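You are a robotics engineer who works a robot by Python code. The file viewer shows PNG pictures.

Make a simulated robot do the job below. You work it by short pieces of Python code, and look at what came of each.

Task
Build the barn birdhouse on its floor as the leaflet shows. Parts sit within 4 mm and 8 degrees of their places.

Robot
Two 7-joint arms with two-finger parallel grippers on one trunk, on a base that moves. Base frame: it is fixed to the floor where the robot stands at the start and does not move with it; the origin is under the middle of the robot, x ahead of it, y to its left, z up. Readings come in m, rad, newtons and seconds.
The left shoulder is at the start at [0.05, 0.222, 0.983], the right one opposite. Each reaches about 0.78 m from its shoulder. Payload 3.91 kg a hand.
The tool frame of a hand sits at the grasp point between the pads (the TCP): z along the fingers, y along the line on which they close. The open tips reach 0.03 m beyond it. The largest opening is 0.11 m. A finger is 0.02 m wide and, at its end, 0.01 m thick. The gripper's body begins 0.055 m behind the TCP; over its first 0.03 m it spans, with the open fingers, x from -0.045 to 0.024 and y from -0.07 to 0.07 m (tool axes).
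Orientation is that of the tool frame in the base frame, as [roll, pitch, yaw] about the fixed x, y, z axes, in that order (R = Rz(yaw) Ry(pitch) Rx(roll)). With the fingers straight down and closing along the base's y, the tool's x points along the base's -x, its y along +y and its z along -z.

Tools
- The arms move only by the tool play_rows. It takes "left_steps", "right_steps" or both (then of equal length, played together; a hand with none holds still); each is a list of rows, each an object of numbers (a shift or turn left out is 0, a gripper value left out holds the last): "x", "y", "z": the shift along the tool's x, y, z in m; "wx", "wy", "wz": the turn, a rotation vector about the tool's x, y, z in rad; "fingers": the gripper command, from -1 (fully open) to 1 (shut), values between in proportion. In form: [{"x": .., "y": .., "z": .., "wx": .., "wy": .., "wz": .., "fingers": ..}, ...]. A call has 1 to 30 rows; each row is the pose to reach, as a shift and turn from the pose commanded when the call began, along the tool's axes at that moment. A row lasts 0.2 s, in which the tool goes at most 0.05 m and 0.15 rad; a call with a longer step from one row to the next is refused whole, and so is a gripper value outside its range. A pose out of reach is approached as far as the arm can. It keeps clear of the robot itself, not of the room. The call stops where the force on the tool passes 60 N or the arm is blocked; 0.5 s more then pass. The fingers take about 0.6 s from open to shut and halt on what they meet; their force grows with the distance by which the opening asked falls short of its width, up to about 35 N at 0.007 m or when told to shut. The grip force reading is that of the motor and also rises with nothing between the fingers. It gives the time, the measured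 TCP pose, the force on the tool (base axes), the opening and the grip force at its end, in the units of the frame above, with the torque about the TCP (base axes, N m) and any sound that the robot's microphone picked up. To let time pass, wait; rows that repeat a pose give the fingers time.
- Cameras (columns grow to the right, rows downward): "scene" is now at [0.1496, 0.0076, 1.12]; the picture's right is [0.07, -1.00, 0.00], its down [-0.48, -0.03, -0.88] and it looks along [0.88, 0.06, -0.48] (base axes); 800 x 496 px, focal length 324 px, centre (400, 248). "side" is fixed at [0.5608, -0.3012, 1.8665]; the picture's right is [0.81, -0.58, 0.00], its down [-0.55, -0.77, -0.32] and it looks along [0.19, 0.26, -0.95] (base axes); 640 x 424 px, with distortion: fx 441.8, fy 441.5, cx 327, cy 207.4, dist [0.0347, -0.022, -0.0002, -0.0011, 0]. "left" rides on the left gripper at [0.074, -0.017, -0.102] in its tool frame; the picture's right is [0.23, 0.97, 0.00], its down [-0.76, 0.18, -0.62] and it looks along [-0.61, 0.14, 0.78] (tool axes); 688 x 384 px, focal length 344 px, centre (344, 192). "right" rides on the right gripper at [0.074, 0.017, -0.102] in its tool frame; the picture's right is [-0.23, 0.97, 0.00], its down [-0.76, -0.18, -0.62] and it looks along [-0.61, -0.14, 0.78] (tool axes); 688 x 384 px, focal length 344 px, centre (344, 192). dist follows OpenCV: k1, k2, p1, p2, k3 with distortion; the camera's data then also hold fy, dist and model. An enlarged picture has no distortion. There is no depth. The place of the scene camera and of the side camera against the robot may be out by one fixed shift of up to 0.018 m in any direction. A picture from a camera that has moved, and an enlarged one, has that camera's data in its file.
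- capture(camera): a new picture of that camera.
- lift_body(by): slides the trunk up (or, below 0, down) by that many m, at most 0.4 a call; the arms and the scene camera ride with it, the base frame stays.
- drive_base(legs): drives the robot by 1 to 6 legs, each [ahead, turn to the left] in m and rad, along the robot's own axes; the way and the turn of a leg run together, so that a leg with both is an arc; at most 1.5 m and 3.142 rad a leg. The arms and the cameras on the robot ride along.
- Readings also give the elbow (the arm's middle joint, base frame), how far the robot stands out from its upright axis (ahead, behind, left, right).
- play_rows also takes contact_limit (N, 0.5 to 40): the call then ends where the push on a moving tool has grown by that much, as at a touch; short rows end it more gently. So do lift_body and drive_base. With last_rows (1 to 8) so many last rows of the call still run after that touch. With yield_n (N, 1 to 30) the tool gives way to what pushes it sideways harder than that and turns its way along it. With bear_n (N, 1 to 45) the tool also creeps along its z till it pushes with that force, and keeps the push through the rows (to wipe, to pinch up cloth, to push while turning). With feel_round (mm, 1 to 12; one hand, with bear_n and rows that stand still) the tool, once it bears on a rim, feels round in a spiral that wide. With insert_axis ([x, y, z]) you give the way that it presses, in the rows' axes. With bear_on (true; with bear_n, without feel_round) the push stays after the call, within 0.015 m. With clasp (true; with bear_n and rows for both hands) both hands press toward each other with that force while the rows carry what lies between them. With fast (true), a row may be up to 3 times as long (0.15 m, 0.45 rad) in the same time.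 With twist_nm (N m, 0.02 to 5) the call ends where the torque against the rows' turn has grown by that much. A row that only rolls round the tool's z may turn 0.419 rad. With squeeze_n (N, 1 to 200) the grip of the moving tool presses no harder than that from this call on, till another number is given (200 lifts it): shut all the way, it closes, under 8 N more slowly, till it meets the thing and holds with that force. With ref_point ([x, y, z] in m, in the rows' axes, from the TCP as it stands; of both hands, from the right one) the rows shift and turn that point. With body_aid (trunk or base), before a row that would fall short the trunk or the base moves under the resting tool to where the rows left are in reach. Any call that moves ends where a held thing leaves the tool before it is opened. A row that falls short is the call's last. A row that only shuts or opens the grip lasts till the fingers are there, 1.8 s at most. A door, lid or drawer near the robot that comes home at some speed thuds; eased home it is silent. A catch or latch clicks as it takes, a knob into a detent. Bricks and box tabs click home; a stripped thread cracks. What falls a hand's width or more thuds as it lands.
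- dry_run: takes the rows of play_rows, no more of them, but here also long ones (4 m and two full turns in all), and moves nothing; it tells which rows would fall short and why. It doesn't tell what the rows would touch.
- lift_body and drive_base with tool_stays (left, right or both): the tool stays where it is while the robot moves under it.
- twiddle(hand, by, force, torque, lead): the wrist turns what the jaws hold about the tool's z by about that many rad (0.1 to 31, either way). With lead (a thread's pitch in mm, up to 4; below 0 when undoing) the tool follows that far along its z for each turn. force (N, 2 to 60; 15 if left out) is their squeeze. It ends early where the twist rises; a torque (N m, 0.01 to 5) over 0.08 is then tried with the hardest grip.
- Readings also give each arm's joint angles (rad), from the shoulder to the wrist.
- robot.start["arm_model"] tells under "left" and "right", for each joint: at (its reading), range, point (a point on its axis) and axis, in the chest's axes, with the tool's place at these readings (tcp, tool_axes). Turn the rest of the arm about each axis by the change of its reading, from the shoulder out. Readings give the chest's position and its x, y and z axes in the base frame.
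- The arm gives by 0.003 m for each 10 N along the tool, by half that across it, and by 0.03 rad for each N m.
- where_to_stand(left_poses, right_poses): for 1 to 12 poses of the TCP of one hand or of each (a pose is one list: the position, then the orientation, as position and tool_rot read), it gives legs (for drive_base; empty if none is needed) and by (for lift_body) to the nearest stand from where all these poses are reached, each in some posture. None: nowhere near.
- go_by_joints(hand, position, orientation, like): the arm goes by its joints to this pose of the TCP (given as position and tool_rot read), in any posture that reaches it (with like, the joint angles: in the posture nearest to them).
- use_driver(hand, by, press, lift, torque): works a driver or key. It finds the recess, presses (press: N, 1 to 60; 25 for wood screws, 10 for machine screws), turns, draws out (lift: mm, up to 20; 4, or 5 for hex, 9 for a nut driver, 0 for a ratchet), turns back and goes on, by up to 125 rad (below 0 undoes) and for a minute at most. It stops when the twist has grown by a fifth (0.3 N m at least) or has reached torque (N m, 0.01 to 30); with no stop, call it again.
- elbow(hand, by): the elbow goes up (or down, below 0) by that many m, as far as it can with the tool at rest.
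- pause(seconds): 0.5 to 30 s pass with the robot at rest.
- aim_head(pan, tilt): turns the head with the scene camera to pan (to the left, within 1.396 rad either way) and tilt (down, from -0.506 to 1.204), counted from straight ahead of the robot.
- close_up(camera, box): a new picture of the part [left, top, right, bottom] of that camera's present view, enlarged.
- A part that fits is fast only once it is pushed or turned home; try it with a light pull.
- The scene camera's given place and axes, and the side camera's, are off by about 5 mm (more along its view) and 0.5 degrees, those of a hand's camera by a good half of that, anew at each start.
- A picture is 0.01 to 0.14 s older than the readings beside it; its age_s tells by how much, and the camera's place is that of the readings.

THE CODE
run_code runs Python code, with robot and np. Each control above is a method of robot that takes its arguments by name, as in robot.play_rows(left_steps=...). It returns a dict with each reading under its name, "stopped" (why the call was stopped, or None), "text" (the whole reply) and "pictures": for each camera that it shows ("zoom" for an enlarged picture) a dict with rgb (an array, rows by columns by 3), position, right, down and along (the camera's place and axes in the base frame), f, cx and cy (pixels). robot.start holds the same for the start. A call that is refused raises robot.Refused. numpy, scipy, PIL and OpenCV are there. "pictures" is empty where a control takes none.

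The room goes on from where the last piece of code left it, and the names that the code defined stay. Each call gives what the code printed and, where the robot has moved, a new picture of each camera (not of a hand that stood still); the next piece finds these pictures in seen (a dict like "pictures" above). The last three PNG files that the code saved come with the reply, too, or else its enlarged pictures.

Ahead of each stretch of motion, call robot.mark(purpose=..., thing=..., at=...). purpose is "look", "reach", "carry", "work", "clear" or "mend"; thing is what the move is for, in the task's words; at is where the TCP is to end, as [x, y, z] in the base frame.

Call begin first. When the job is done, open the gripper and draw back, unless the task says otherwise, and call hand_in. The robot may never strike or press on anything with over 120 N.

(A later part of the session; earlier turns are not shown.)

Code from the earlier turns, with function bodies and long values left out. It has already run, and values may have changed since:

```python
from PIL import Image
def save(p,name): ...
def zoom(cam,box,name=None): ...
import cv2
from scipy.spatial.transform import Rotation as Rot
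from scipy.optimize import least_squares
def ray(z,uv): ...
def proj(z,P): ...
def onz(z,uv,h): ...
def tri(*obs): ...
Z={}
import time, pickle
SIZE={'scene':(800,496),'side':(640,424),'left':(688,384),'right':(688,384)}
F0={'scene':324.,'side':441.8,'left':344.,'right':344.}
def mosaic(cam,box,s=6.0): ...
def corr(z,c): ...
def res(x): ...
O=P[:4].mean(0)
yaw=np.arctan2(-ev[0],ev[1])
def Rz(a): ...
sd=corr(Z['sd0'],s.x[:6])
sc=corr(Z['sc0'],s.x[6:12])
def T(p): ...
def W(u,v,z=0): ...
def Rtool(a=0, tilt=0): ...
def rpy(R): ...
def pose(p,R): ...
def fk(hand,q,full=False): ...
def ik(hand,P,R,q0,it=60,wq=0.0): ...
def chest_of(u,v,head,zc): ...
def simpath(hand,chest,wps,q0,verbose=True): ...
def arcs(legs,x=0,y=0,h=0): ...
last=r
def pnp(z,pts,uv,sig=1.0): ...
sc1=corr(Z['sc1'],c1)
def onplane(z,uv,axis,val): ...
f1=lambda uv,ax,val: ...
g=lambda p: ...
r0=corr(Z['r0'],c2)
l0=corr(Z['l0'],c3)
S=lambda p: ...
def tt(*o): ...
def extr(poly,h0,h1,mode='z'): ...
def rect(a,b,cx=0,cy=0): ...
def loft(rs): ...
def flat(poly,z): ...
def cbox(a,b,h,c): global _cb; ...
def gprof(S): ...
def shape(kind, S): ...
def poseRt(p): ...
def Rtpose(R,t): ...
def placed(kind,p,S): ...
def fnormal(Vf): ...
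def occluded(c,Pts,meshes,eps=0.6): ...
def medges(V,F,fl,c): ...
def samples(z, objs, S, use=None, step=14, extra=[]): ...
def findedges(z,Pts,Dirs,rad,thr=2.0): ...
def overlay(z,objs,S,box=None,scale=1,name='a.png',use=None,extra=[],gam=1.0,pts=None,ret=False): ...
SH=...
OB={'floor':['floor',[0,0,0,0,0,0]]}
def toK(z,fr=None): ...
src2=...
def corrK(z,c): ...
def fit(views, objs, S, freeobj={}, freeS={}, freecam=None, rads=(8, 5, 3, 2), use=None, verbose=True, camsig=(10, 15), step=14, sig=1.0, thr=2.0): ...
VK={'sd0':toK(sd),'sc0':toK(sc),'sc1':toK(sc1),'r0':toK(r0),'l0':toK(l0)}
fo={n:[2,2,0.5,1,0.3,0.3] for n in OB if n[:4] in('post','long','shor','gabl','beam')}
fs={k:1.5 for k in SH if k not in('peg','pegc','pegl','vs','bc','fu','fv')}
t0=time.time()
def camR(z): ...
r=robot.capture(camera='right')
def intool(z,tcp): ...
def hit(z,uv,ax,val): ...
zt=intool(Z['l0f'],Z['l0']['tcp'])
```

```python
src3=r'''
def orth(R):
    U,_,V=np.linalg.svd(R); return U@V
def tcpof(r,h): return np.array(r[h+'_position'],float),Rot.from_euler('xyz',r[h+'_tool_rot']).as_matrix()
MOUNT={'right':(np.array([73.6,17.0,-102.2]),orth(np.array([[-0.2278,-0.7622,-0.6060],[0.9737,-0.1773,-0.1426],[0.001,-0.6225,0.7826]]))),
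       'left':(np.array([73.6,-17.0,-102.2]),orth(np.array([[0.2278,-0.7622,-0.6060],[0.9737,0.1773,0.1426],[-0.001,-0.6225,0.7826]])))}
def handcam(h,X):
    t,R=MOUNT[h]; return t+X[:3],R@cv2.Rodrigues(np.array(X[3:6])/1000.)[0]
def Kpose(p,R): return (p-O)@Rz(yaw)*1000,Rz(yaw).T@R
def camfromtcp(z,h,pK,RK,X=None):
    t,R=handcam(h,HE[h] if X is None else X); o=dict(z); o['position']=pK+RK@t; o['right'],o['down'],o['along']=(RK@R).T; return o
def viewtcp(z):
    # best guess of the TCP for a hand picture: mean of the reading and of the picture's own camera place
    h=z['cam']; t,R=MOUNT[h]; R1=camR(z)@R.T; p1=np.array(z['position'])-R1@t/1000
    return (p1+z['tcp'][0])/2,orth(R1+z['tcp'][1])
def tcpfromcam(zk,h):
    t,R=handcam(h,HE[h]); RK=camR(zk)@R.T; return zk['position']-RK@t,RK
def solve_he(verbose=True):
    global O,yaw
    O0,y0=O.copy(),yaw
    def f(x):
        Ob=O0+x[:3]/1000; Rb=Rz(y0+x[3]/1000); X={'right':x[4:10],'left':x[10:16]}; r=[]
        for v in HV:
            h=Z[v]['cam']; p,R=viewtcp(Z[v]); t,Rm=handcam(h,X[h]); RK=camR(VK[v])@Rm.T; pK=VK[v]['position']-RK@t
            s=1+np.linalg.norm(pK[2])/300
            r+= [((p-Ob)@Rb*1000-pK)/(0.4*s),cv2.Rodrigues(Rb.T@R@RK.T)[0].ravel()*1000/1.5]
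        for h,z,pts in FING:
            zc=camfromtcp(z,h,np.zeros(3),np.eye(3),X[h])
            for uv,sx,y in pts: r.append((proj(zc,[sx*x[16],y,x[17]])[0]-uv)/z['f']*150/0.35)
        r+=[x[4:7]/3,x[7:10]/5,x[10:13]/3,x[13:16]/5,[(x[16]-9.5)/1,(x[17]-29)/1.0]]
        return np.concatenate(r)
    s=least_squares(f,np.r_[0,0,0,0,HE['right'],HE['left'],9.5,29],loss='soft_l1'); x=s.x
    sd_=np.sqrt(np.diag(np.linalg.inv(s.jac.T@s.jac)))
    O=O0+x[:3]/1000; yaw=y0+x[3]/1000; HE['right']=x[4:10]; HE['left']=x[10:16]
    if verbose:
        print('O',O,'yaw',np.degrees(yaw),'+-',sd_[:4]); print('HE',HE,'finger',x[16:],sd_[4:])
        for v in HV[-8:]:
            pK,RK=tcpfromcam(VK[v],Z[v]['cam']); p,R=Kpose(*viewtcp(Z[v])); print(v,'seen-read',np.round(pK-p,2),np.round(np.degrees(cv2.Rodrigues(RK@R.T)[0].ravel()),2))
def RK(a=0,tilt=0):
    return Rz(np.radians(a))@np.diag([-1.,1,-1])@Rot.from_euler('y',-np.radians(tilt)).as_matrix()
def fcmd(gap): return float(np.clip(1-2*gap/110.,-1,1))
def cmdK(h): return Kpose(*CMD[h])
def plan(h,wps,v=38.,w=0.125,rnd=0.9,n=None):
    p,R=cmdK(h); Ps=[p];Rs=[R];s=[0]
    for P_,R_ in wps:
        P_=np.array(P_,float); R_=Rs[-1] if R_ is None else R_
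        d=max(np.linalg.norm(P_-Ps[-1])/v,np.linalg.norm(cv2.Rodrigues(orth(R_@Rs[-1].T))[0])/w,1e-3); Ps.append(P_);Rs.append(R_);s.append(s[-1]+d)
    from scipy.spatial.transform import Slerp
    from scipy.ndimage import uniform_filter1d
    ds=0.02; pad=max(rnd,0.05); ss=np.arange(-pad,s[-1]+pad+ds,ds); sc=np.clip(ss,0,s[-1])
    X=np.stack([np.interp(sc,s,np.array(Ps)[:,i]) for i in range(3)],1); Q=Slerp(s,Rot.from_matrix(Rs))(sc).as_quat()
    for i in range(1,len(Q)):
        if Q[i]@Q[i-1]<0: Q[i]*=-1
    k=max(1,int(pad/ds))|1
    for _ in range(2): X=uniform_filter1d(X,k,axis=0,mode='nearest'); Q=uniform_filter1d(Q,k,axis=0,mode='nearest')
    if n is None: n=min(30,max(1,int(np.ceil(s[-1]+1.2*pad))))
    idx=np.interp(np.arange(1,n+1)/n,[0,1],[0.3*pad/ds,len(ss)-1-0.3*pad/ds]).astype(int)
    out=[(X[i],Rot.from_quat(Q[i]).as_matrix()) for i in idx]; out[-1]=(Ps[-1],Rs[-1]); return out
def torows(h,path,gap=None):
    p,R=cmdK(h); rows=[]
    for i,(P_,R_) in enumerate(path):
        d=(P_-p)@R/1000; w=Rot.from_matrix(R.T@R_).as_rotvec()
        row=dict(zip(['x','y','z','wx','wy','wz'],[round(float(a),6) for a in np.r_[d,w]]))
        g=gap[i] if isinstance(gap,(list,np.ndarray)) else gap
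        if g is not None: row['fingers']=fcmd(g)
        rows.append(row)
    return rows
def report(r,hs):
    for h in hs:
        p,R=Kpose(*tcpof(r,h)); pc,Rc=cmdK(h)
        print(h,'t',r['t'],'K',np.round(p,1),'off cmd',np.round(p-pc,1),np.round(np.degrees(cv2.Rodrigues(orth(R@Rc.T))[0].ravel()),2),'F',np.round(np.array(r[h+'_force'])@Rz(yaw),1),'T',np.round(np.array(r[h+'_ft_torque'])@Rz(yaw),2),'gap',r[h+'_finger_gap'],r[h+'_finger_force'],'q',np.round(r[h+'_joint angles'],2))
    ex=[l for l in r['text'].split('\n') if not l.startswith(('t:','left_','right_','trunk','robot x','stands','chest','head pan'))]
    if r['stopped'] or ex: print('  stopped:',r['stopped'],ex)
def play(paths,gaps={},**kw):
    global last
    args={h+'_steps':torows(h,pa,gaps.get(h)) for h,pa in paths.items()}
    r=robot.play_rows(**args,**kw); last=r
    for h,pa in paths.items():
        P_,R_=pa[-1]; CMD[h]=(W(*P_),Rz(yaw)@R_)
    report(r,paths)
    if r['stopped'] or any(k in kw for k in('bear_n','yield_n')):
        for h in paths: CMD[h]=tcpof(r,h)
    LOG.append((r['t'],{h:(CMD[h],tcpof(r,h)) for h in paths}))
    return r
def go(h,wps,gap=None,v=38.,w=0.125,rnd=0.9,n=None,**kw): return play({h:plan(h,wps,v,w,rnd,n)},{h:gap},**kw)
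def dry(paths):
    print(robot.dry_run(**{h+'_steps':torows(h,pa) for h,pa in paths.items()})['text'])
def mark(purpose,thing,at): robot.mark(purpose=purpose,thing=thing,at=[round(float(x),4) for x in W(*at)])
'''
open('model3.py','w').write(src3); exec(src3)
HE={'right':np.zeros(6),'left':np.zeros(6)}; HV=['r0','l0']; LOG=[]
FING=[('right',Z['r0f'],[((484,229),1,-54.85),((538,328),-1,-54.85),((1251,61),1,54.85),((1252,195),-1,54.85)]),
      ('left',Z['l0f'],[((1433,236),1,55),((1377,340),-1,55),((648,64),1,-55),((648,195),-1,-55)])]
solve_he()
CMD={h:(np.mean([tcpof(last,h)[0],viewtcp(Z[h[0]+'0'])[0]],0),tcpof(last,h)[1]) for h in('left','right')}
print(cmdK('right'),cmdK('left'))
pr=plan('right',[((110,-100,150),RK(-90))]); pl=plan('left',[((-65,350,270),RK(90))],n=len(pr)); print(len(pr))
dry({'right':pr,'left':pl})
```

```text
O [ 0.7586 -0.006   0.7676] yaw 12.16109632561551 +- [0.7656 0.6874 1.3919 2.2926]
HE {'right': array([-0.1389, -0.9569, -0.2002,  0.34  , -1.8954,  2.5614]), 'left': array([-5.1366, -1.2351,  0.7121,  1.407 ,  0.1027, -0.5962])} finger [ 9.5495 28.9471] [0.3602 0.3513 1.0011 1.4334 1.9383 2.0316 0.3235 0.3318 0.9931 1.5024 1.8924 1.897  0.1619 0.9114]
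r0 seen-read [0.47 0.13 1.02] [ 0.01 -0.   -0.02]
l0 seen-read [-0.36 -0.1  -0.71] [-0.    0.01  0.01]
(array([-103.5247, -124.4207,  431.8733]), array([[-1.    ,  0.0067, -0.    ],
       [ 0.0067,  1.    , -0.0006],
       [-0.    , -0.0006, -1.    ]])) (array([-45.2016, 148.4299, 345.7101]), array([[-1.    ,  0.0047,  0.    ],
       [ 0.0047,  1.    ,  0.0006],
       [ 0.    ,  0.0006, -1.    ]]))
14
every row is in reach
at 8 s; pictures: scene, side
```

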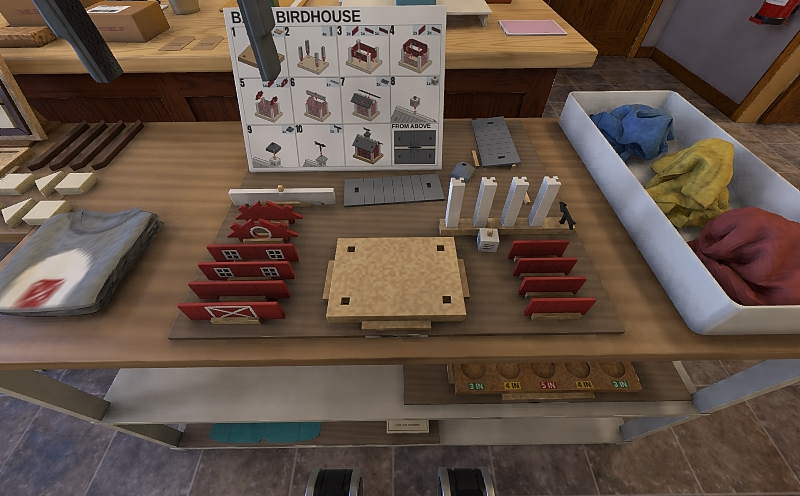

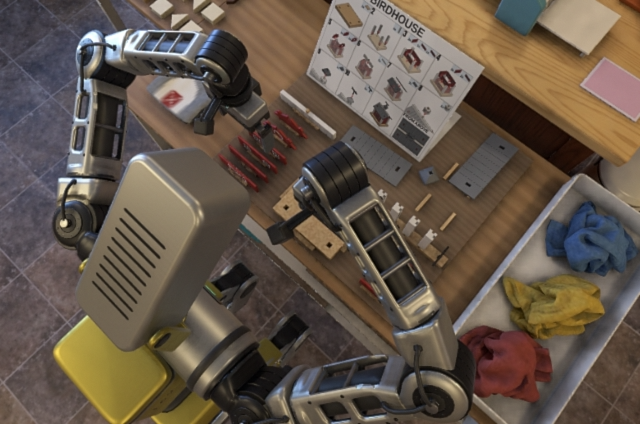

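```python
mark('reach','first corner post',(110,-100,150))
pr=plan('right',[((100,-101,185),RK(-85)),((110,-100,150),RK(-90))],n=15); pl=plan('left',[((-65,350,270),RK(90))],n=15)
r=play({'right':pr,'left':pl},{'right':46,'left':26})
def grab(name,h,box,s=4.0):
    z=mosaic(h,box,s); Z[name]=z
    if h in('left','right'):
        z['tcp']=tcpof(last,h); z['gap']=last[h+'_finger_gap']*1000; VK[name]=camfromtcp(z,h,*Kpose(*viewtcp(z)))
    return z
z=grab('r1','right',[0,0,688,260],3.0)
overlay(VK['r1'],OB,SH,name='a.png',scale=0.8)
```

```text
right t 11.3 K [ 112.  -100.4  149.8] off cmd [ 2.  -0.4 -0.2] [-0.11  0.21  0.05] F [-1.1  0.2  0.6] T [0.03 0.   0.01] gap 0.0457 0.0 q [ 1.86  0.3  -2.    1.24 -1.19  1.36 -0.74]
left t 11.3 K [-65.  351.1 269.7] off cmd [ 0.   1.1 -0.3] [-0.23 -0.15  0.15] F [0.5 0.9 1.1] T [ 0.01 -0.    0.02] gap 0.0262 0.1 q [ 2.14  1.33 -1.72  1.96 -1.28  1.89 -0.9 ]
  stopped: None ["left joints allow a turn about the tool's z of: [2.094, -3.84]", "right joints allow a turn about the tool's z of: [3.84, -2.269]"]
at 11 s; pictures: scene, right, left, side, a.png
```

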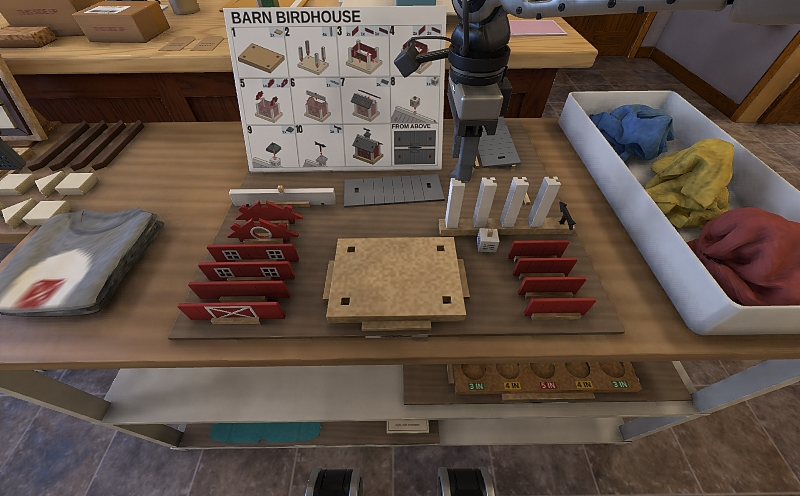

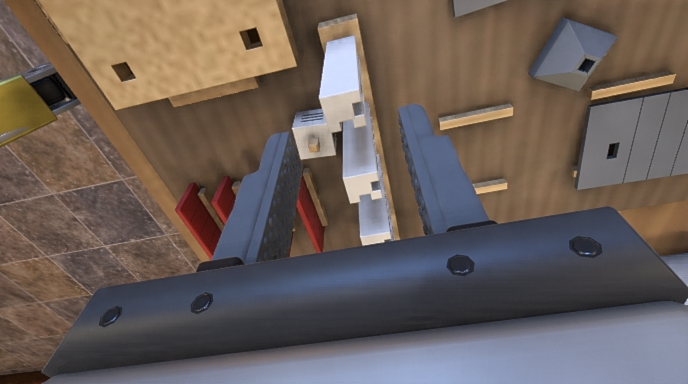

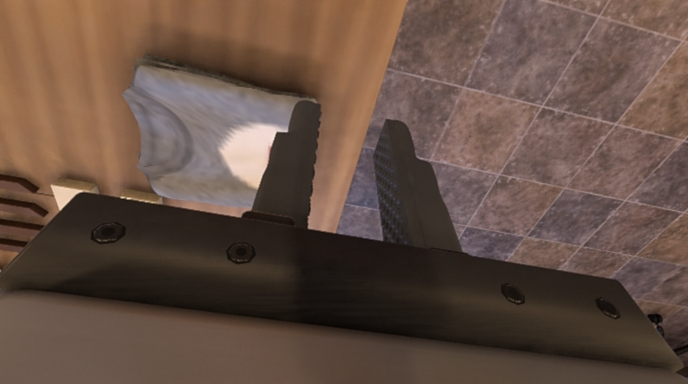

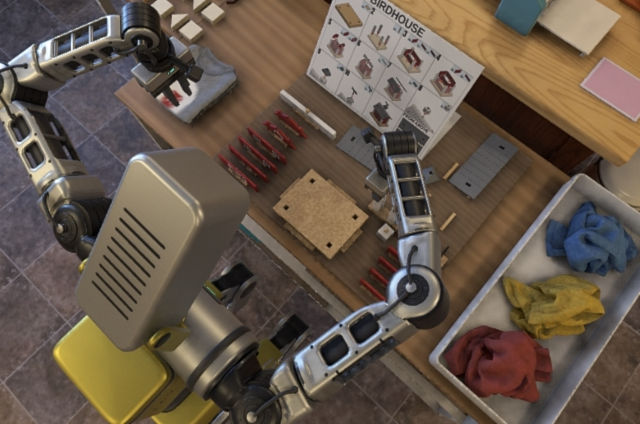

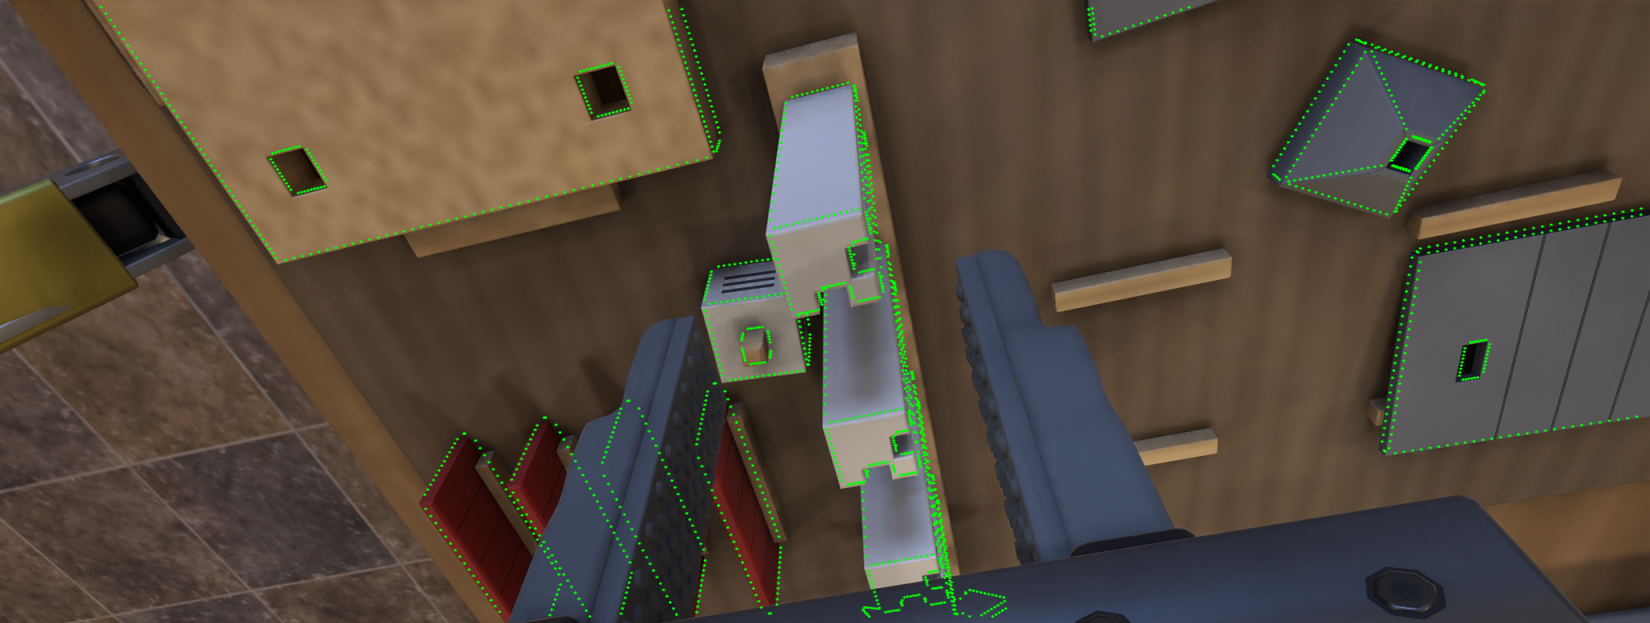

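```python
src4=r'''
def boxm(x0,x1,y0,y1,z0,z1): return extr([(x0,y0),(x1,y0),(x1,y1),(x0,y1)],z0,z1)
def gripmesh(pK,R,gap,own=False):
    g=gap/2-0.3; B=[]
    for s in(-1,1):
        for a in [(-10.8,10.8,g,g+11.5,4,30.5),(-12,12,g,g+19,-42,4),(-17,17,g-2,g+24,-56,-42)]:
            y=sorted([s*a[2],s*a[3]]); B.append(boxm(a[0],a[1],y[0],y[1],a[4],a[5]))
    if not own: B+=[boxm(-46,26,-72,72,-125,-54),boxm(-55,55,-55,55,-240,-125),boxm(40,105,-45,45,-150,-85)]
    return [(V@R.T+pK,F,2) for V,F in B]
BODY={'right':[(40,384),(98,283),(615,202),(688,280),(688,384)],'left':[(0,275),(78,188),(620,275),(688,360),(688,384),(0,384)]}
def prep(name):
    z=Z[name];h=z['cam']; zk=VK[name]
    if h in BODY:
        zk['mask']=[[((u-344)*z['f']/344+z['cx'],(v-192)*z['f']/344+z['cy']) for u,v in BODY[h]]]
        zk['extra']=gripmesh(*tcpfromcam(zk,h),z['gap'],True)
    else:
        zk['extra']=[m for hh in('left','right') for m in gripmesh(*Kpose(*tcpof(last,hh)),last[hh+'_finger_gap']*1000)]
def grab(name,h,box,s=4.0):
    z=mosaic(h,box,s); Z[name]=z
    if h in('left','right'):
        z['tcp']=tcpof(last,h); z['gap']=last[h+'_finger_gap']*1000; VK[name]=camfromtcp(z,h,*Kpose(*viewtcp(z)))
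    else:
        a,b=REF[h]  # nominal and fitted reference view of that camera
        Rn=camR(z)@camR(a).T; zk=dict(z); zk['position']=b['position']+(z['position']-a['position'])@Rz(yaw)*1000
        Rk=Rz(yaw).T@Rn@Rz(yaw)@camR(b); zk['right'],zk['down'],zk['along']=Rk.T; VK[name]=zk
    prep(name); return z
def boxof(h,pts,m=12):
    # box in the plain picture of camera h round the kit-frame points
    if h in BODY:
        zk=camfromtcp({'f':344,'cx':344,'cy':192},h,*Kpose(*tcpof(last,h)))
    else:
        zk=dict(REF[h][1]); zk.update(f=F0[h],cx={'scene':400,'side':327}[h],cy={'scene':248,'side':207.4}[h])
    uv=proj(zk,np.array(pts,float)); Wd,H=SIZE[h]
    return [max(0,uv[:,0].min()-m),max(0,uv[:,1].min()-m),min(Wd,uv[:,0].max()+m),min(H,uv[:,1].max()+m)]
def show(v,name='a.png',objs=None,maxw=1400,**kw):
    z=VK[v]; b=kw.get('box'); w=z['rgb'].shape[1] if b is None else b[2]-b[0]
    kw.setdefault('scale',min(1,maxw/w)); return overlay(z,OB if objs is None else objs,SH,name=name,extra=z.get('extra',[]),**kw)
def fitv(vs,*a,**kw):
    d={v:VK[v] for v in vs}; fit(d,OB,SH,*a,**kw); VK.update(d)
'''
open('model4.py','w').write(src4); exec(src4)
REF={'scene':(Z['sc1'],VK['sc1']),'side':(Z['sd0'],VK['sd0'])}
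prep('r1'); SH['kt']=13.5; SH['kw']=42;SH['kh0']=8
fitv(['r1'],rads=(10,6,4,3,2))
fitv(['r1','r0','sc1','sd0','sc0'],{'cap':[1,1,0.3,2,0,0]},{k:1.5 for k in['kw','kh0','kt','kh','khole']},freecam=[],rads=(5,4,3,2),use=['cap'])
HV.append('r1'); solve_he()
print(Kpose(*tcpof(last,'right'))[0],Kpose(*viewtcp(Z['r1']))[0],tcpfromcam(VK['r1'],'right')[0],cmdK('right')[0])
print(last['chest position'],seen['scene']['position'],Z['sc1']['position'])
show('r1')
```

```text
r1 609 med|r| 0.38; 
r1 110 med|r| 0.80; r0 83 med|r| 0.54; sc1 62 med|r| 0.36; sd0 62 med|r| 0.39; sc0 16 med|r| 0.52; 
cap      [ 275.68 -144.67  -20.49  -28.68    0.      0.  ] +- [0.14 0.08 0.22 0.22]
{'kw': (42.0, 0.14), 'kh0': (8.32, 0.25), 'kt': (13.4, 0.23), 'kh': (25.86, 0.25), 'khole': (8.47, 0.28)}
O [ 0.7582 -0.0065  0.7678] yaw 12.09196885048487 +- [0.5439 0.5341 1.0883 2.1253]
HE {'right': array([ 0.0709, -0.8706, -0.1894, -0.5822, -2.2138,  3.2779]), 'left': array([-5.0893, -1.1676,  0.6522,  1.4029, -0.5236,  0.1162])} finger [ 9.5675 28.9491] [0.3477 0.3014 0.9948 1.3092 1.6539 1.8532 0.316  0.3301 0.9863 1.4719 1.8293 1.8137 0.1658 0.9108]
r0 seen-read [-0.   -0.19  1.21] [ 0.01  0.05 -0.05]
l0 seen-read [-0.6  -0.46 -0.53] [-0.    0.01 -0.01]
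r1 seen-read [ 0.26  0.3  -0.07] [-0.06 -0.    0.01]
[112.5792 -99.8044 149.5592] [111.7303 -99.6393 149.2088] [111.9929 -99.3402 149.1412] [110.5731 -99.4506 149.7576]
[0.3459, -0.0941, 1.0838] [ 0.4757 -0.0676  1.183 ] [ 0.4758 -0.0676  1.1825]
at 11 s; pictures: a.png
```

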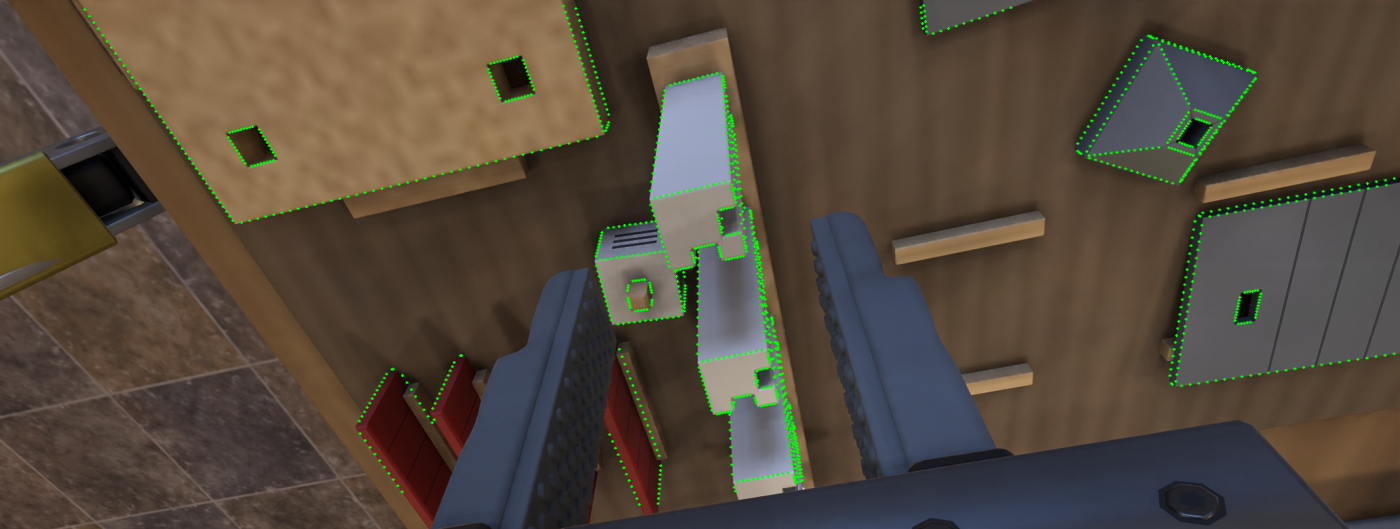

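```python
def sync(v):
    h=Z[v]['cam']; p,R=tcpfromcam(VK[v],h); p2,R2=Kpose(*viewtcp(Z[v]))
    p=0.7*p+0.3*p2; R=orth(0.7*R+0.3*R2); CMD[h]=(W(*p),Rz(yaw)@R)
def hold(h,gap,n=1,**kw): return play({h:[cmdK(h)]*n},{h:gap},**kw)
sync('r1')
mark('reach','first corner post',(110,-100,90))
r=go('right',[((110,-100,120),RK(-90)),((110,-100,90),RK(-90))],gap=34,v=22)
r=hold('right',0)
```

```text
right t 12.5 K [109.8 -99.   90.4] off cmd [-0.2  1.   0.4] [ 0.29 -0.32  0.18] F [ 0.5  1.1 -0.6] T [-0.01 -0.03  0.01] gap 0.0339 0.0 q [ 1.76  0.3  -2.03  1.26 -1.26  1.25 -0.72]
  stopped: None ["right joints allow a turn about the tool's z of: [3.84, -2.269]"]
right t 13.0 K [109.9 -99.2  90.5] off cmd [-0.1  0.8  0.5] [ 0.29 -0.32  0.18] F [-0.3  0.4  0.3] T [ 0.03  0.   -0.01] gap 0.0193 35.0 q [ 1.76  0.3  -2.03  1.26 -1.26  1.25 -0.72]
  stopped: None ["right joints allow a turn about the tool's z of: [3.84, -2.269]"]
at 13 s; pictures: scene, right, side
```

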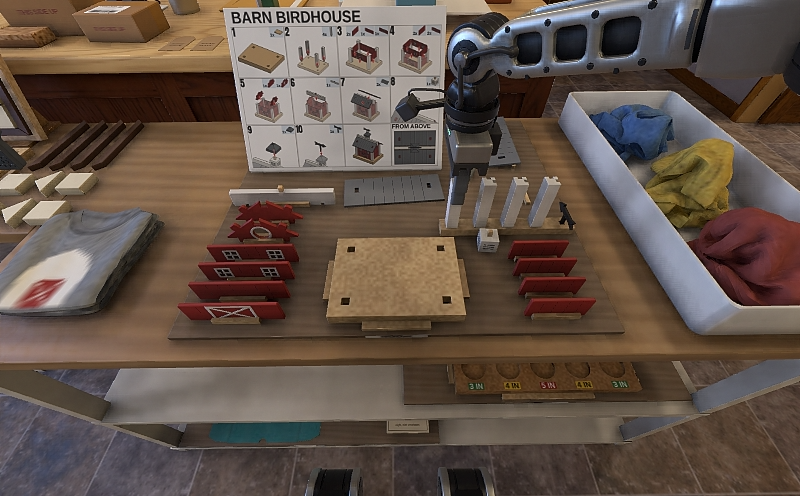

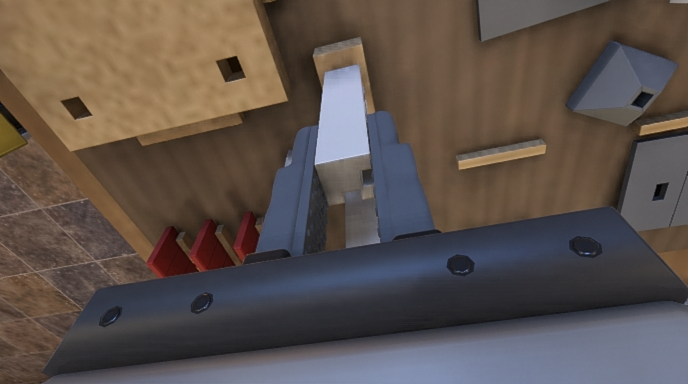

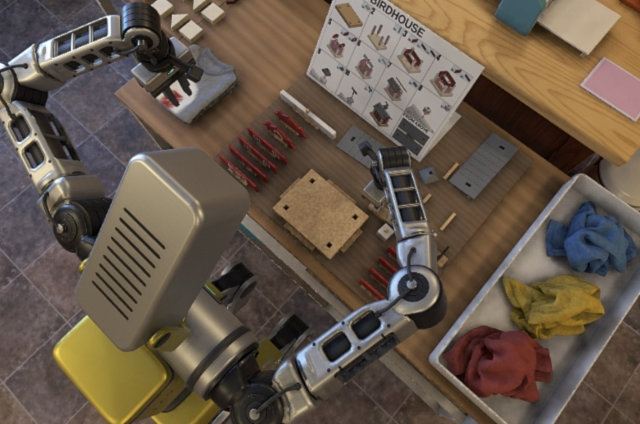

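```python
z=grab('r2','right',[0,0,688,240],3.0)
fitv(['r2'],{'post1':[1,1,0.2,1,1,1]},rads=(8,5,3,2))
HV.append('r2'); solve_he()
HELD={}
def attach(n,h,v=None):
    p,R=tcpfromcam(VK[v],h) if v else Kpose(*tcpof(last,h)); Ro,to=poseRt(OB[n][1]); HELD[h]=(n,R.T@Ro,(to-p)@R)
    print('in hand',np.round(HELD[h][2],2),np.round(HELD[h][1],3).tolist())
def follow(h,pR=None):
    n,Rh,th=HELD[h]; p,R=Kpose(*tcpof(last,h)) if pR is None else pR; OB[n][1]=Rtpose(R@Rh,p+R@th)
def tcpfor(h,pose6):
    n,Rh,th=HELD[h]; Ro,to=poseRt(np.array(pose6,float)); R=Ro@Rh.T; return to-R@th,R
attach('post1','right','r2')
p,R=cmdK('right'); pt,Rt=tcpfor('right',[-50,75,22,0,0,0]); print(pt)
mark('carry','first corner post',pt-[0,0,22])
r=go('right',[(p+[0,0,45],R),(pt+[0,0,16],RK(-90)),(pt,RK(-90))],v=26,rnd=0.8)
follow('right')
grab('r3','right',[100,0,600,200],4.0); grab('s3','scene',[305,225,490,330],6.0)
show('r3','a.png'); show('s3','b.png')
```

```text
r2 386 med|r| 0.28; 
post1    [110.26 -99.83  -3.42   0.17   0.21  -0.03] +- [0.14 0.16 0.19 0.4  0.13 0.13]
O [ 0.7583 -0.0066  0.7674] yaw 12.099712159263827 +- [0.4343 0.4484 1.1203 2.0549]
HE {'right': array([ 0.0218, -0.8456, -0.2709, -0.1327, -2.5416,  3.5067]), 'left': array([-5.1129, -1.1833,  0.7094,  1.3964, -0.42  ,  0.0376])} finger [ 9.5626 28.9558] [0.3311 0.283  1.0003 1.0248 1.5277 1.762  0.3146 0.3296 0.9902 1.4487 1.8111 1.7903 0.1656 0.911 ]
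r0 seen-read [ 0.11 -0.3   0.72] [ 0.01  0.03 -0.02]
l0 seen-read [-0.55 -0.56 -0.92] [-0.    0.01 -0.  ]
r1 seen-read [ 0.37  0.21 -0.56] [-0.08 -0.    0.04]
r2 seen-read [-0.1   0.11  0.54] [ 0.04  0.   -0.07]
in hand [-1.01 -0.68 94.5 ] [[0.002, 1.0, 0.002], [1.0, -0.002, 0.006], [0.006, 0.001, -1.0]]
[-49.8542  75.8635 116.5037]
right t 16.1 K [-51.   77.  117.5] off cmd [-1.2  1.1  1. ] [ 0.29 -0.32  0.17] F [ 0.5  0.4 -0.4] T [-0.03  0.01 -0.04] gap 0.0193 34.6 q [ 1.92 -0.05 -1.96  1.6  -1.21  1.18 -0.07]
  stopped: None ["right joints allow a turn about the tool's z of: [3.491, -2.967]"]
at 16 s; pictures: scene, right, side, a.png, b.png
```

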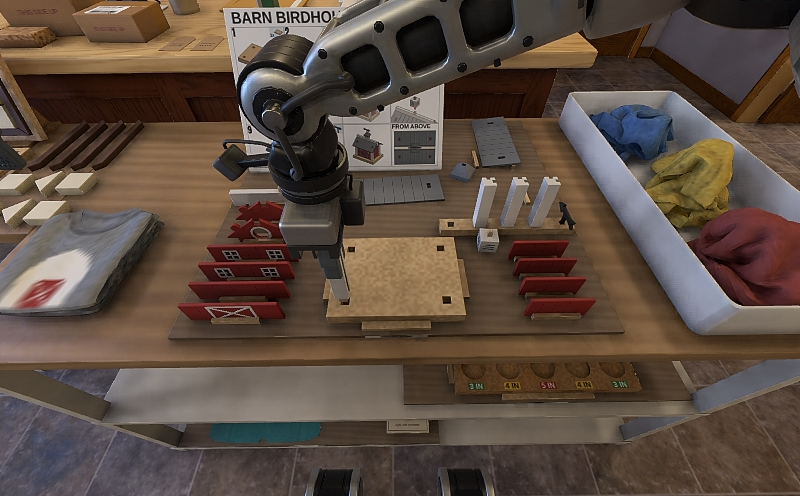

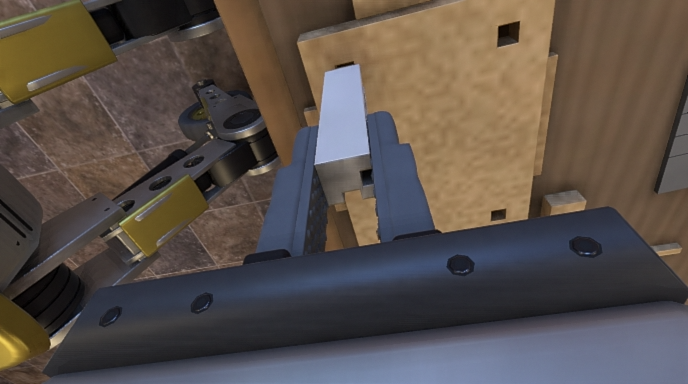

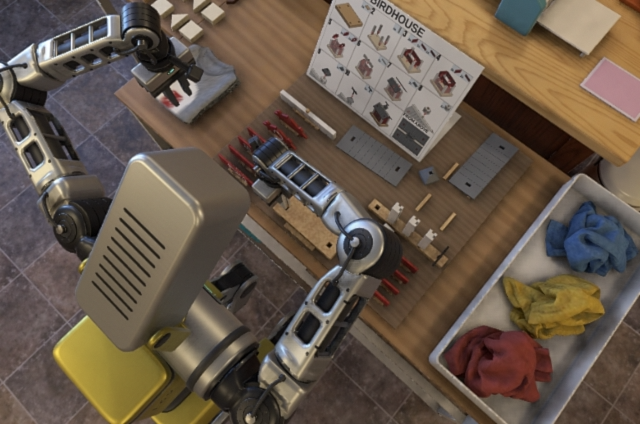

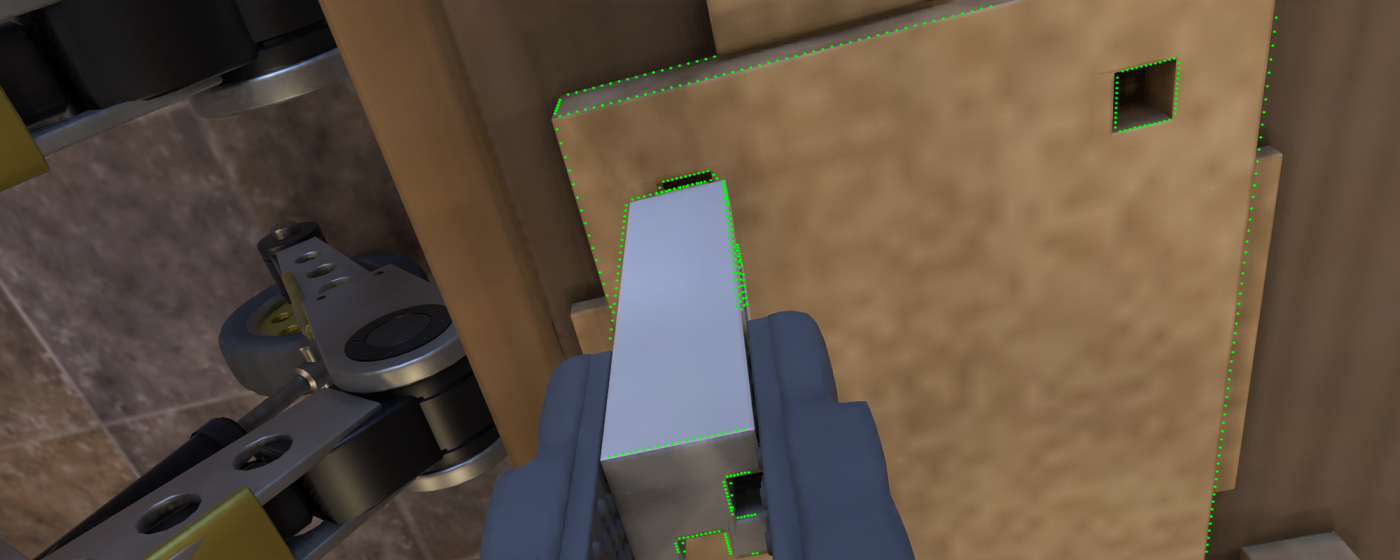

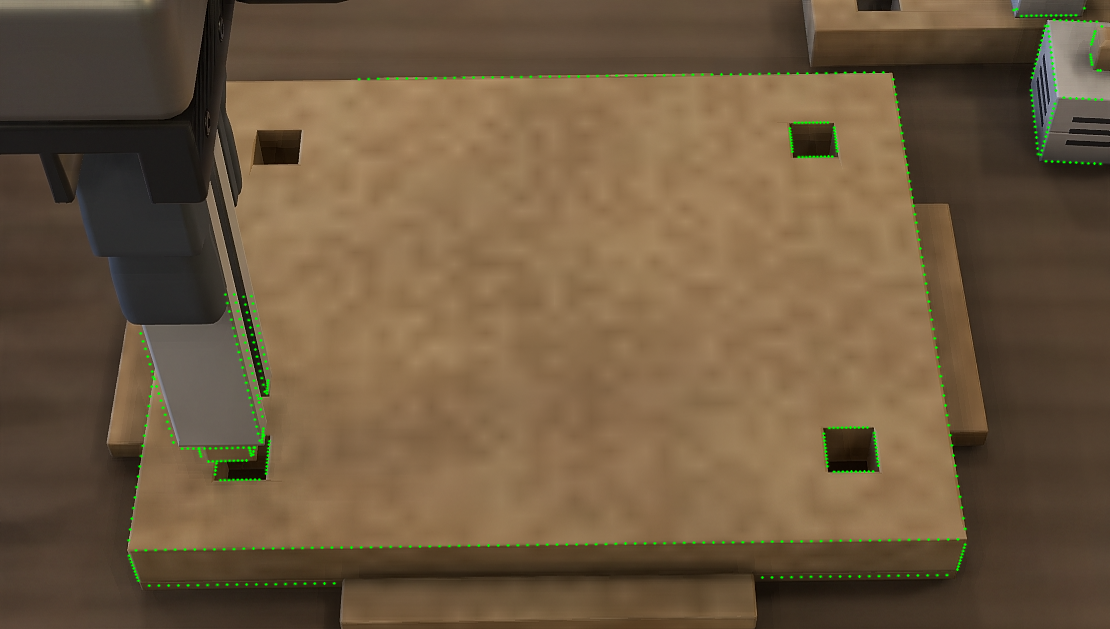

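```python
fitv(['r3','s3'],{'post1':[2,2,2,1,1,1]},{'peg':0.5,'pegl':2,'pegc':0.5},rads=(7,5,3,2),camsig=(1,2))
print(tcpfromcam(VK['r3'],'right')[0],Kpose(*viewtcp(Z['r3']))[0]); attach('post1','right','r3')
print(VK['s3']['position'],REF['scene'][1]['position'])
show('s3','a.png',box=(120,380,340,520),scale=5)
Image.fromarray(Z['s3']['rgb'][380:520,120:340]).resize((1100,700),Image.BICUBIC).save('b.png')
```

```text
r3 162 med|r| 0.20; s3 190 med|r| 0.14; 
post1    [-50.23  75.95  22.82  -0.04   0.15  -0.05] +- [0.11 0.11 0.3  0.27 0.13 0.11]
{'peg': (12.11, 0.37), 'pegl': (14.89, 0.78), 'pegc': (1.44, 0.49)}
[-50.0869  76.6883 117.5421] [-50.5826  76.5327 117.4243]
in hand [-1.06 -0.7  94.71] [[-0.003, 1.0, 0.001], [1.0, 0.003, 0.005], [0.005, 0.001, -1.0]]
[-300.1627   -5.449   416.0169] [-299.98     -5.2665  415.266 ]
at 16 s; pictures: a.png, b.png
```

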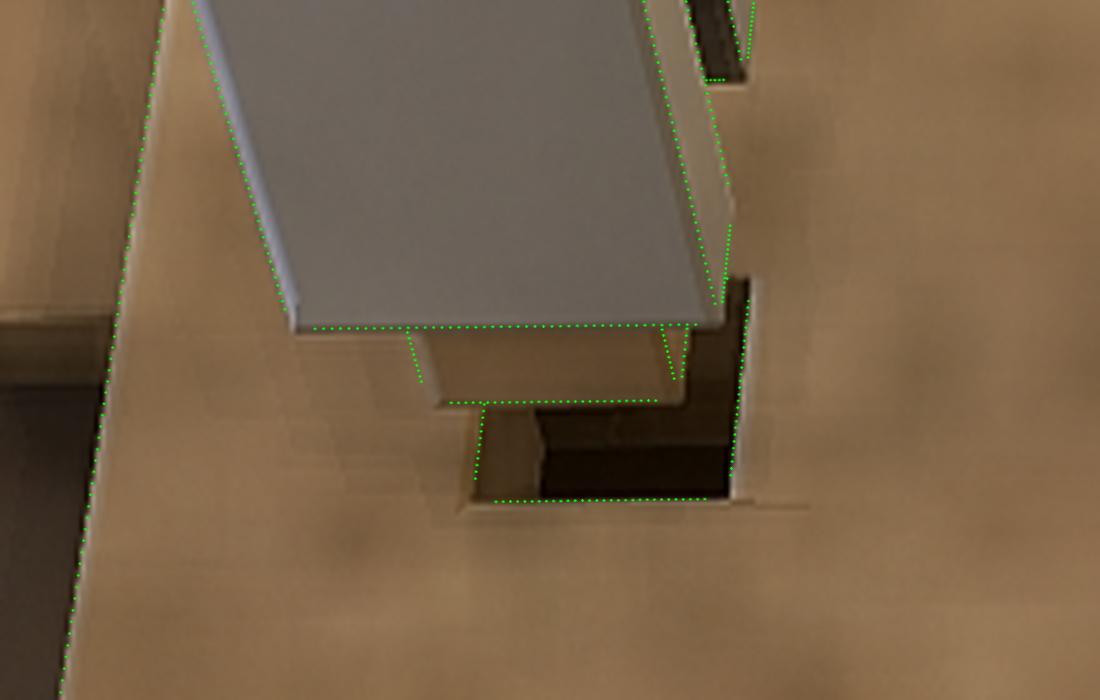

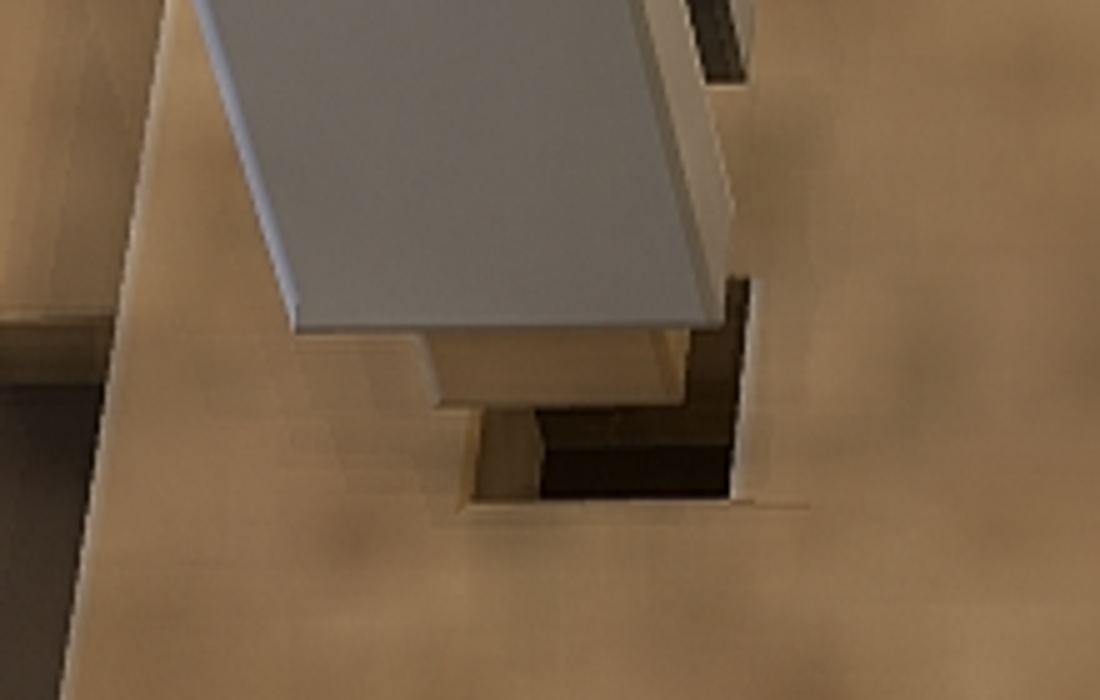

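```python
def report(r,hs):
    for h in hs:
        p,R=Kpose(*tcpof(r,h)); pc,Rc=cmdK(h)
        print(h,'t',r['t'],'K',np.round(p,1),'off cmd',np.round(p-pc,1),np.round(np.degrees(cv2.Rodrigues(orth(R@Rc.T))[0].ravel()),2),'F',np.round(np.array(r[h+'_force'])@Rz(yaw),1),'T',np.round(np.array(r[h+'_ft_torque'])@Rz(yaw),2),'gap',r[h+'_finger_gap'],r[h+'_finger_force'],'q',np.round(r[h+'_joint angles'],2))
    ex=[l for l in r['text'].split('\n') if not l.startswith(('t:','left_','right_','trunk','robot x','stands','chest','head pan','left joints allow','right joints allow'))]
    if r['stopped'] or ex: print('  stopped:',r['stopped'],ex)
def cmdfor(h,pose6):
    # commanded TCP that brings the held part from its measured pose to pose6
    n=HELD[h][0]; Ro,to=poseRt(OB[n][1]); Rg,tg=poseRt(np.array(pose6,float)); p,R=cmdK(h); D=Rg@Ro.T
    return tg+D@(p-to),D@R
def insert(h,goal,zs,limit=12,**kw):
    goal=np.array(goal,float); path=[cmdfor(h,goal+[0,0,dz,0,0,0]) for dz in zs]
    r=play({h:path},contact_limit=limit,**kw); follow(h); print('part',np.round(OB[HELD[h][0]][1],2)); return r
HV.append('r3')
r=insert('right',[-50,75,0,0,0,0],[19,16,12,8,4,1,-1.5,-4])
```

```text
right t 17.9 K [-49.9  75.5  95.4] off cmd [-0.4  0.4  5.7] [ 0.43 -0.37  0.13] F [-0.9 -0.5  9.9] T [-0.09  0.06 -0.01] gap 0.0193 35.0 q [ 1.88 -0.06 -2.    1.59 -1.25  1.14 -0.06]
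part [-50.07  74.92   0.68   0.03   0.24  -0.03]
at 18 s; pictures: scene, right, side
```

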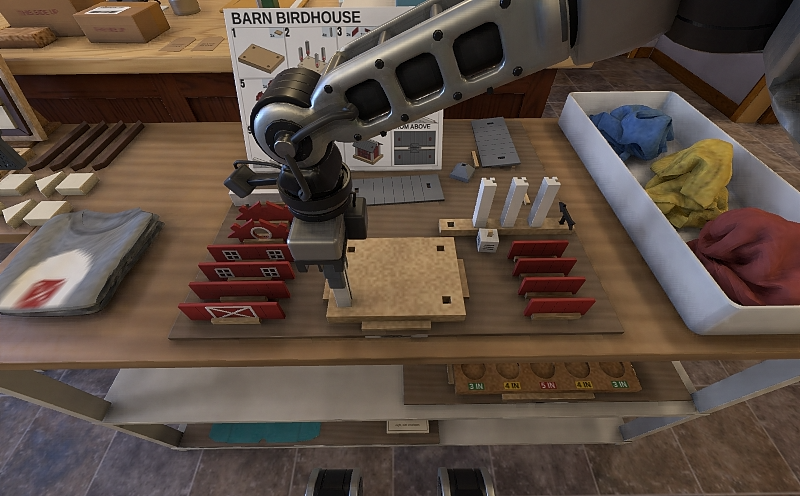

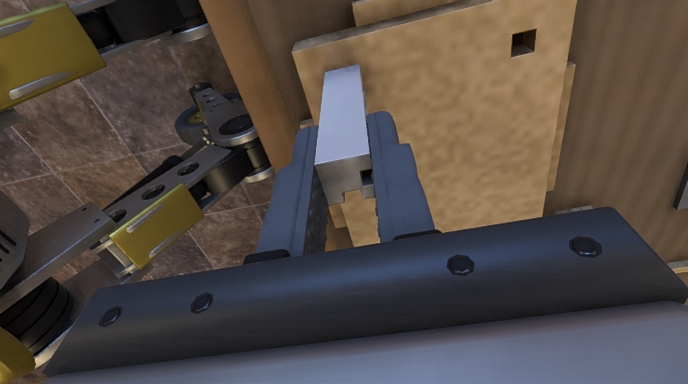

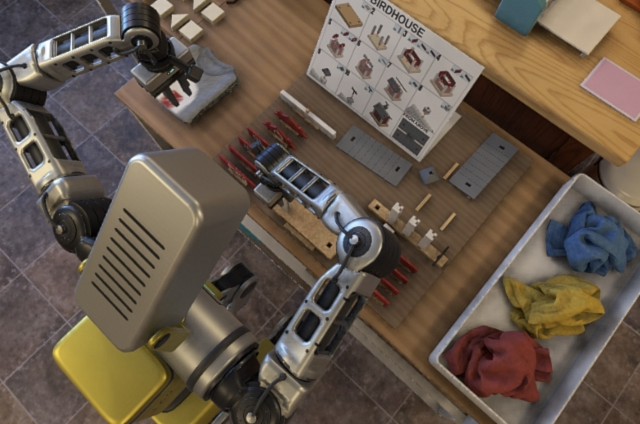

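```python
grab('r4','right',[250,0,600,200],4.0); grab('s4','scene',[305,225,490,330],6.0)
fitv(['r4','s4'],{'post1':[2,2,2,1,1,1]},rads=(7,5,3,2),camsig=(1,2))
print(tcpfromcam(VK['r4'],'right')[0],Kpose(*viewtcp(Z['r4']))[0]); attach('post1','right','r4')
Image.fromarray(Z['s4']['rgb'][400:540,140:360]).resize((880,560),Image.BICUBIC).save('b.png')
```

```text
r4 155 med|r| 0.17; s4 163 med|r| 0.15; 
post1    [-49.88  74.99   0.52  -0.05   0.17  -0.02] +- [0.11 0.11 0.32 0.26 0.13 0.11]
[-49.6853  75.6938  95.2427] [-49.7993  75.9989  95.2437]
in hand [-1.06 -0.68 94.72] [[-0.003, 1.0, 0.001], [1.0, 0.003, 0.005], [0.005, 0.001, -1.0]]
at 18 s; pictures: b.png
```

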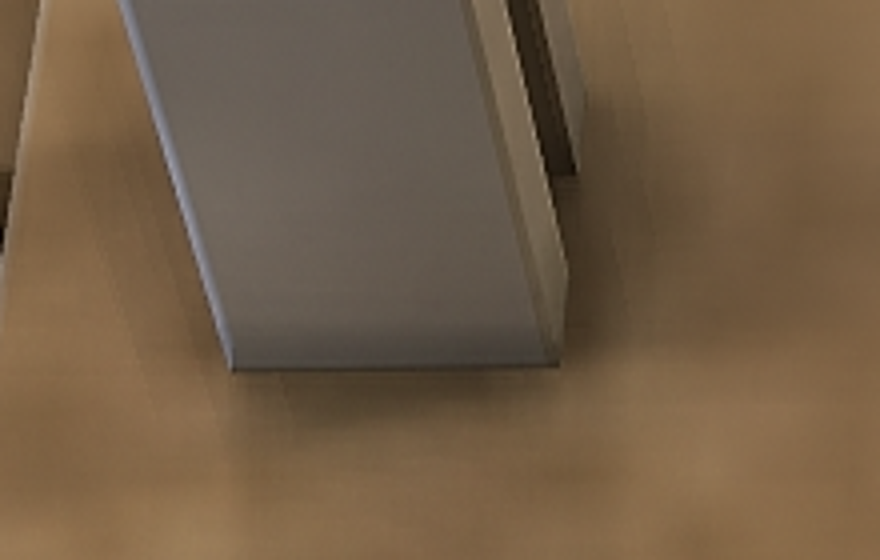

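```python
def blend(h,a=0.5):
    p,R=tcpof(last,h); CMD[h]=(CMD[h][0]*(1-a)+p*a,orth(CMD[h][1]*(1-a)+R*a))
def release(h,gap,n=2):
    p,R=Kpose(*tcpof(last,h)); pc,Rc=cmdK(h); z=Rc[:,2]
    r=play({h:[(pc+z*((p-pc)@z)*0.8,Rc)]*n},{h:gap}); HELD.pop(h,None); return r
def grip(h,goal,R,tol=0.9,**kw):
    # close; if the hand reads off the goal, mend that while the fingers close
    p,Rm=Kpose(*tcpof(last,h)); pc,Rc=cmdK(h); e=np.array(goal)-p
    if abs(e@Rm[:,1])>tol: play({h:[(pc+e*0.9,Rc)]},{h:last[h+'_finger_gap']*1000-4},**kw); CMD[h]=(W(*goal),CMD[h][1])
    return hold(h,0,**kw)
HV.append('r4')
mark('clear','first corner post',(-50,76,150))
r=release('right',36); blend('right',0.7)
p,R=cmdK('right'); g=np.array([110,-150,90.])
mark('reach','second corner post',g)
r=go('right',[(p+[0,0,62],R),(g+[0,0,62],RK(-90)),(g+[0,0,25],None),(g,None)],v=30,rnd=0.8)
r=grip('right',g,RK(-90))
grab('r5','right',[0,0,688,240],3.0)
fitv(['r5'],{'post2':[1,1,0.2,1,1,1]},rads=(8,5,3,2)); HV.append('r5'); attach('post2','right','r5')
```

```text
right t 18.7 K [-49.9  75.5  95.6] off cmd [-0.4  0.3  1.3] [ 0.26 -0.2  -0.09] F [-0.8  0.3  0.5] T [0.02 0.01 0.  ] gap 0.0365 0.0 q [ 1.88 -0.06 -1.99  1.59 -1.25  1.14 -0.06]
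right t 22.1 K [ 111.7 -149.6   89.9] off cmd [ 1.7  0.4 -0.1] [ 0.11 -0.03 -0.06] F [-0.2 -0.6 -0.2] T [ 0.03 -0.03  0.01] gap 0.0365 0.1 q [ 1.78  0.43 -2.05  1.31 -1.27  1.25 -0.79]
right t 22.7 K [ 110.  -150.7   91. ] off cmd [ 1.6 -0.3  0.9] [ 0.11 -0.15 -0.06] F [ 0.8 -0.3  0.4] T [0.03 0.   0.04] gap 0.0323 0.1 q [ 1.79  0.43 -2.05  1.32 -1.27  1.25 -0.78]
right t 23.3 K [ 110.  -150.7   91.1] off cmd [ 0.  -0.7  1.1] [ 0.11 -0.15 -0.06] F [-0.3  0.7 -0.3] T [ 0.01 -0.01  0.01] gap 0.0195 34.4 q [ 1.79  0.43 -2.05  1.32 -1.27  1.25 -0.78]
r5 339 med|r| 0.31; 
post2    [ 110.22 -149.92   -3.4    -0.24    0.14   -0.38] +- [0.13 0.16 0.19 0.35 0.14 0.11]
in hand [ 0.1   0.09 93.58] [[-0.004, 1.0, -0.0], [1.0, 0.004, -0.004], [-0.004, -0.0, -1.0]]
at 23 s; pictures: scene, right, side, 214_zoom.png, 215_zoom.png, 216_zoom.png
```

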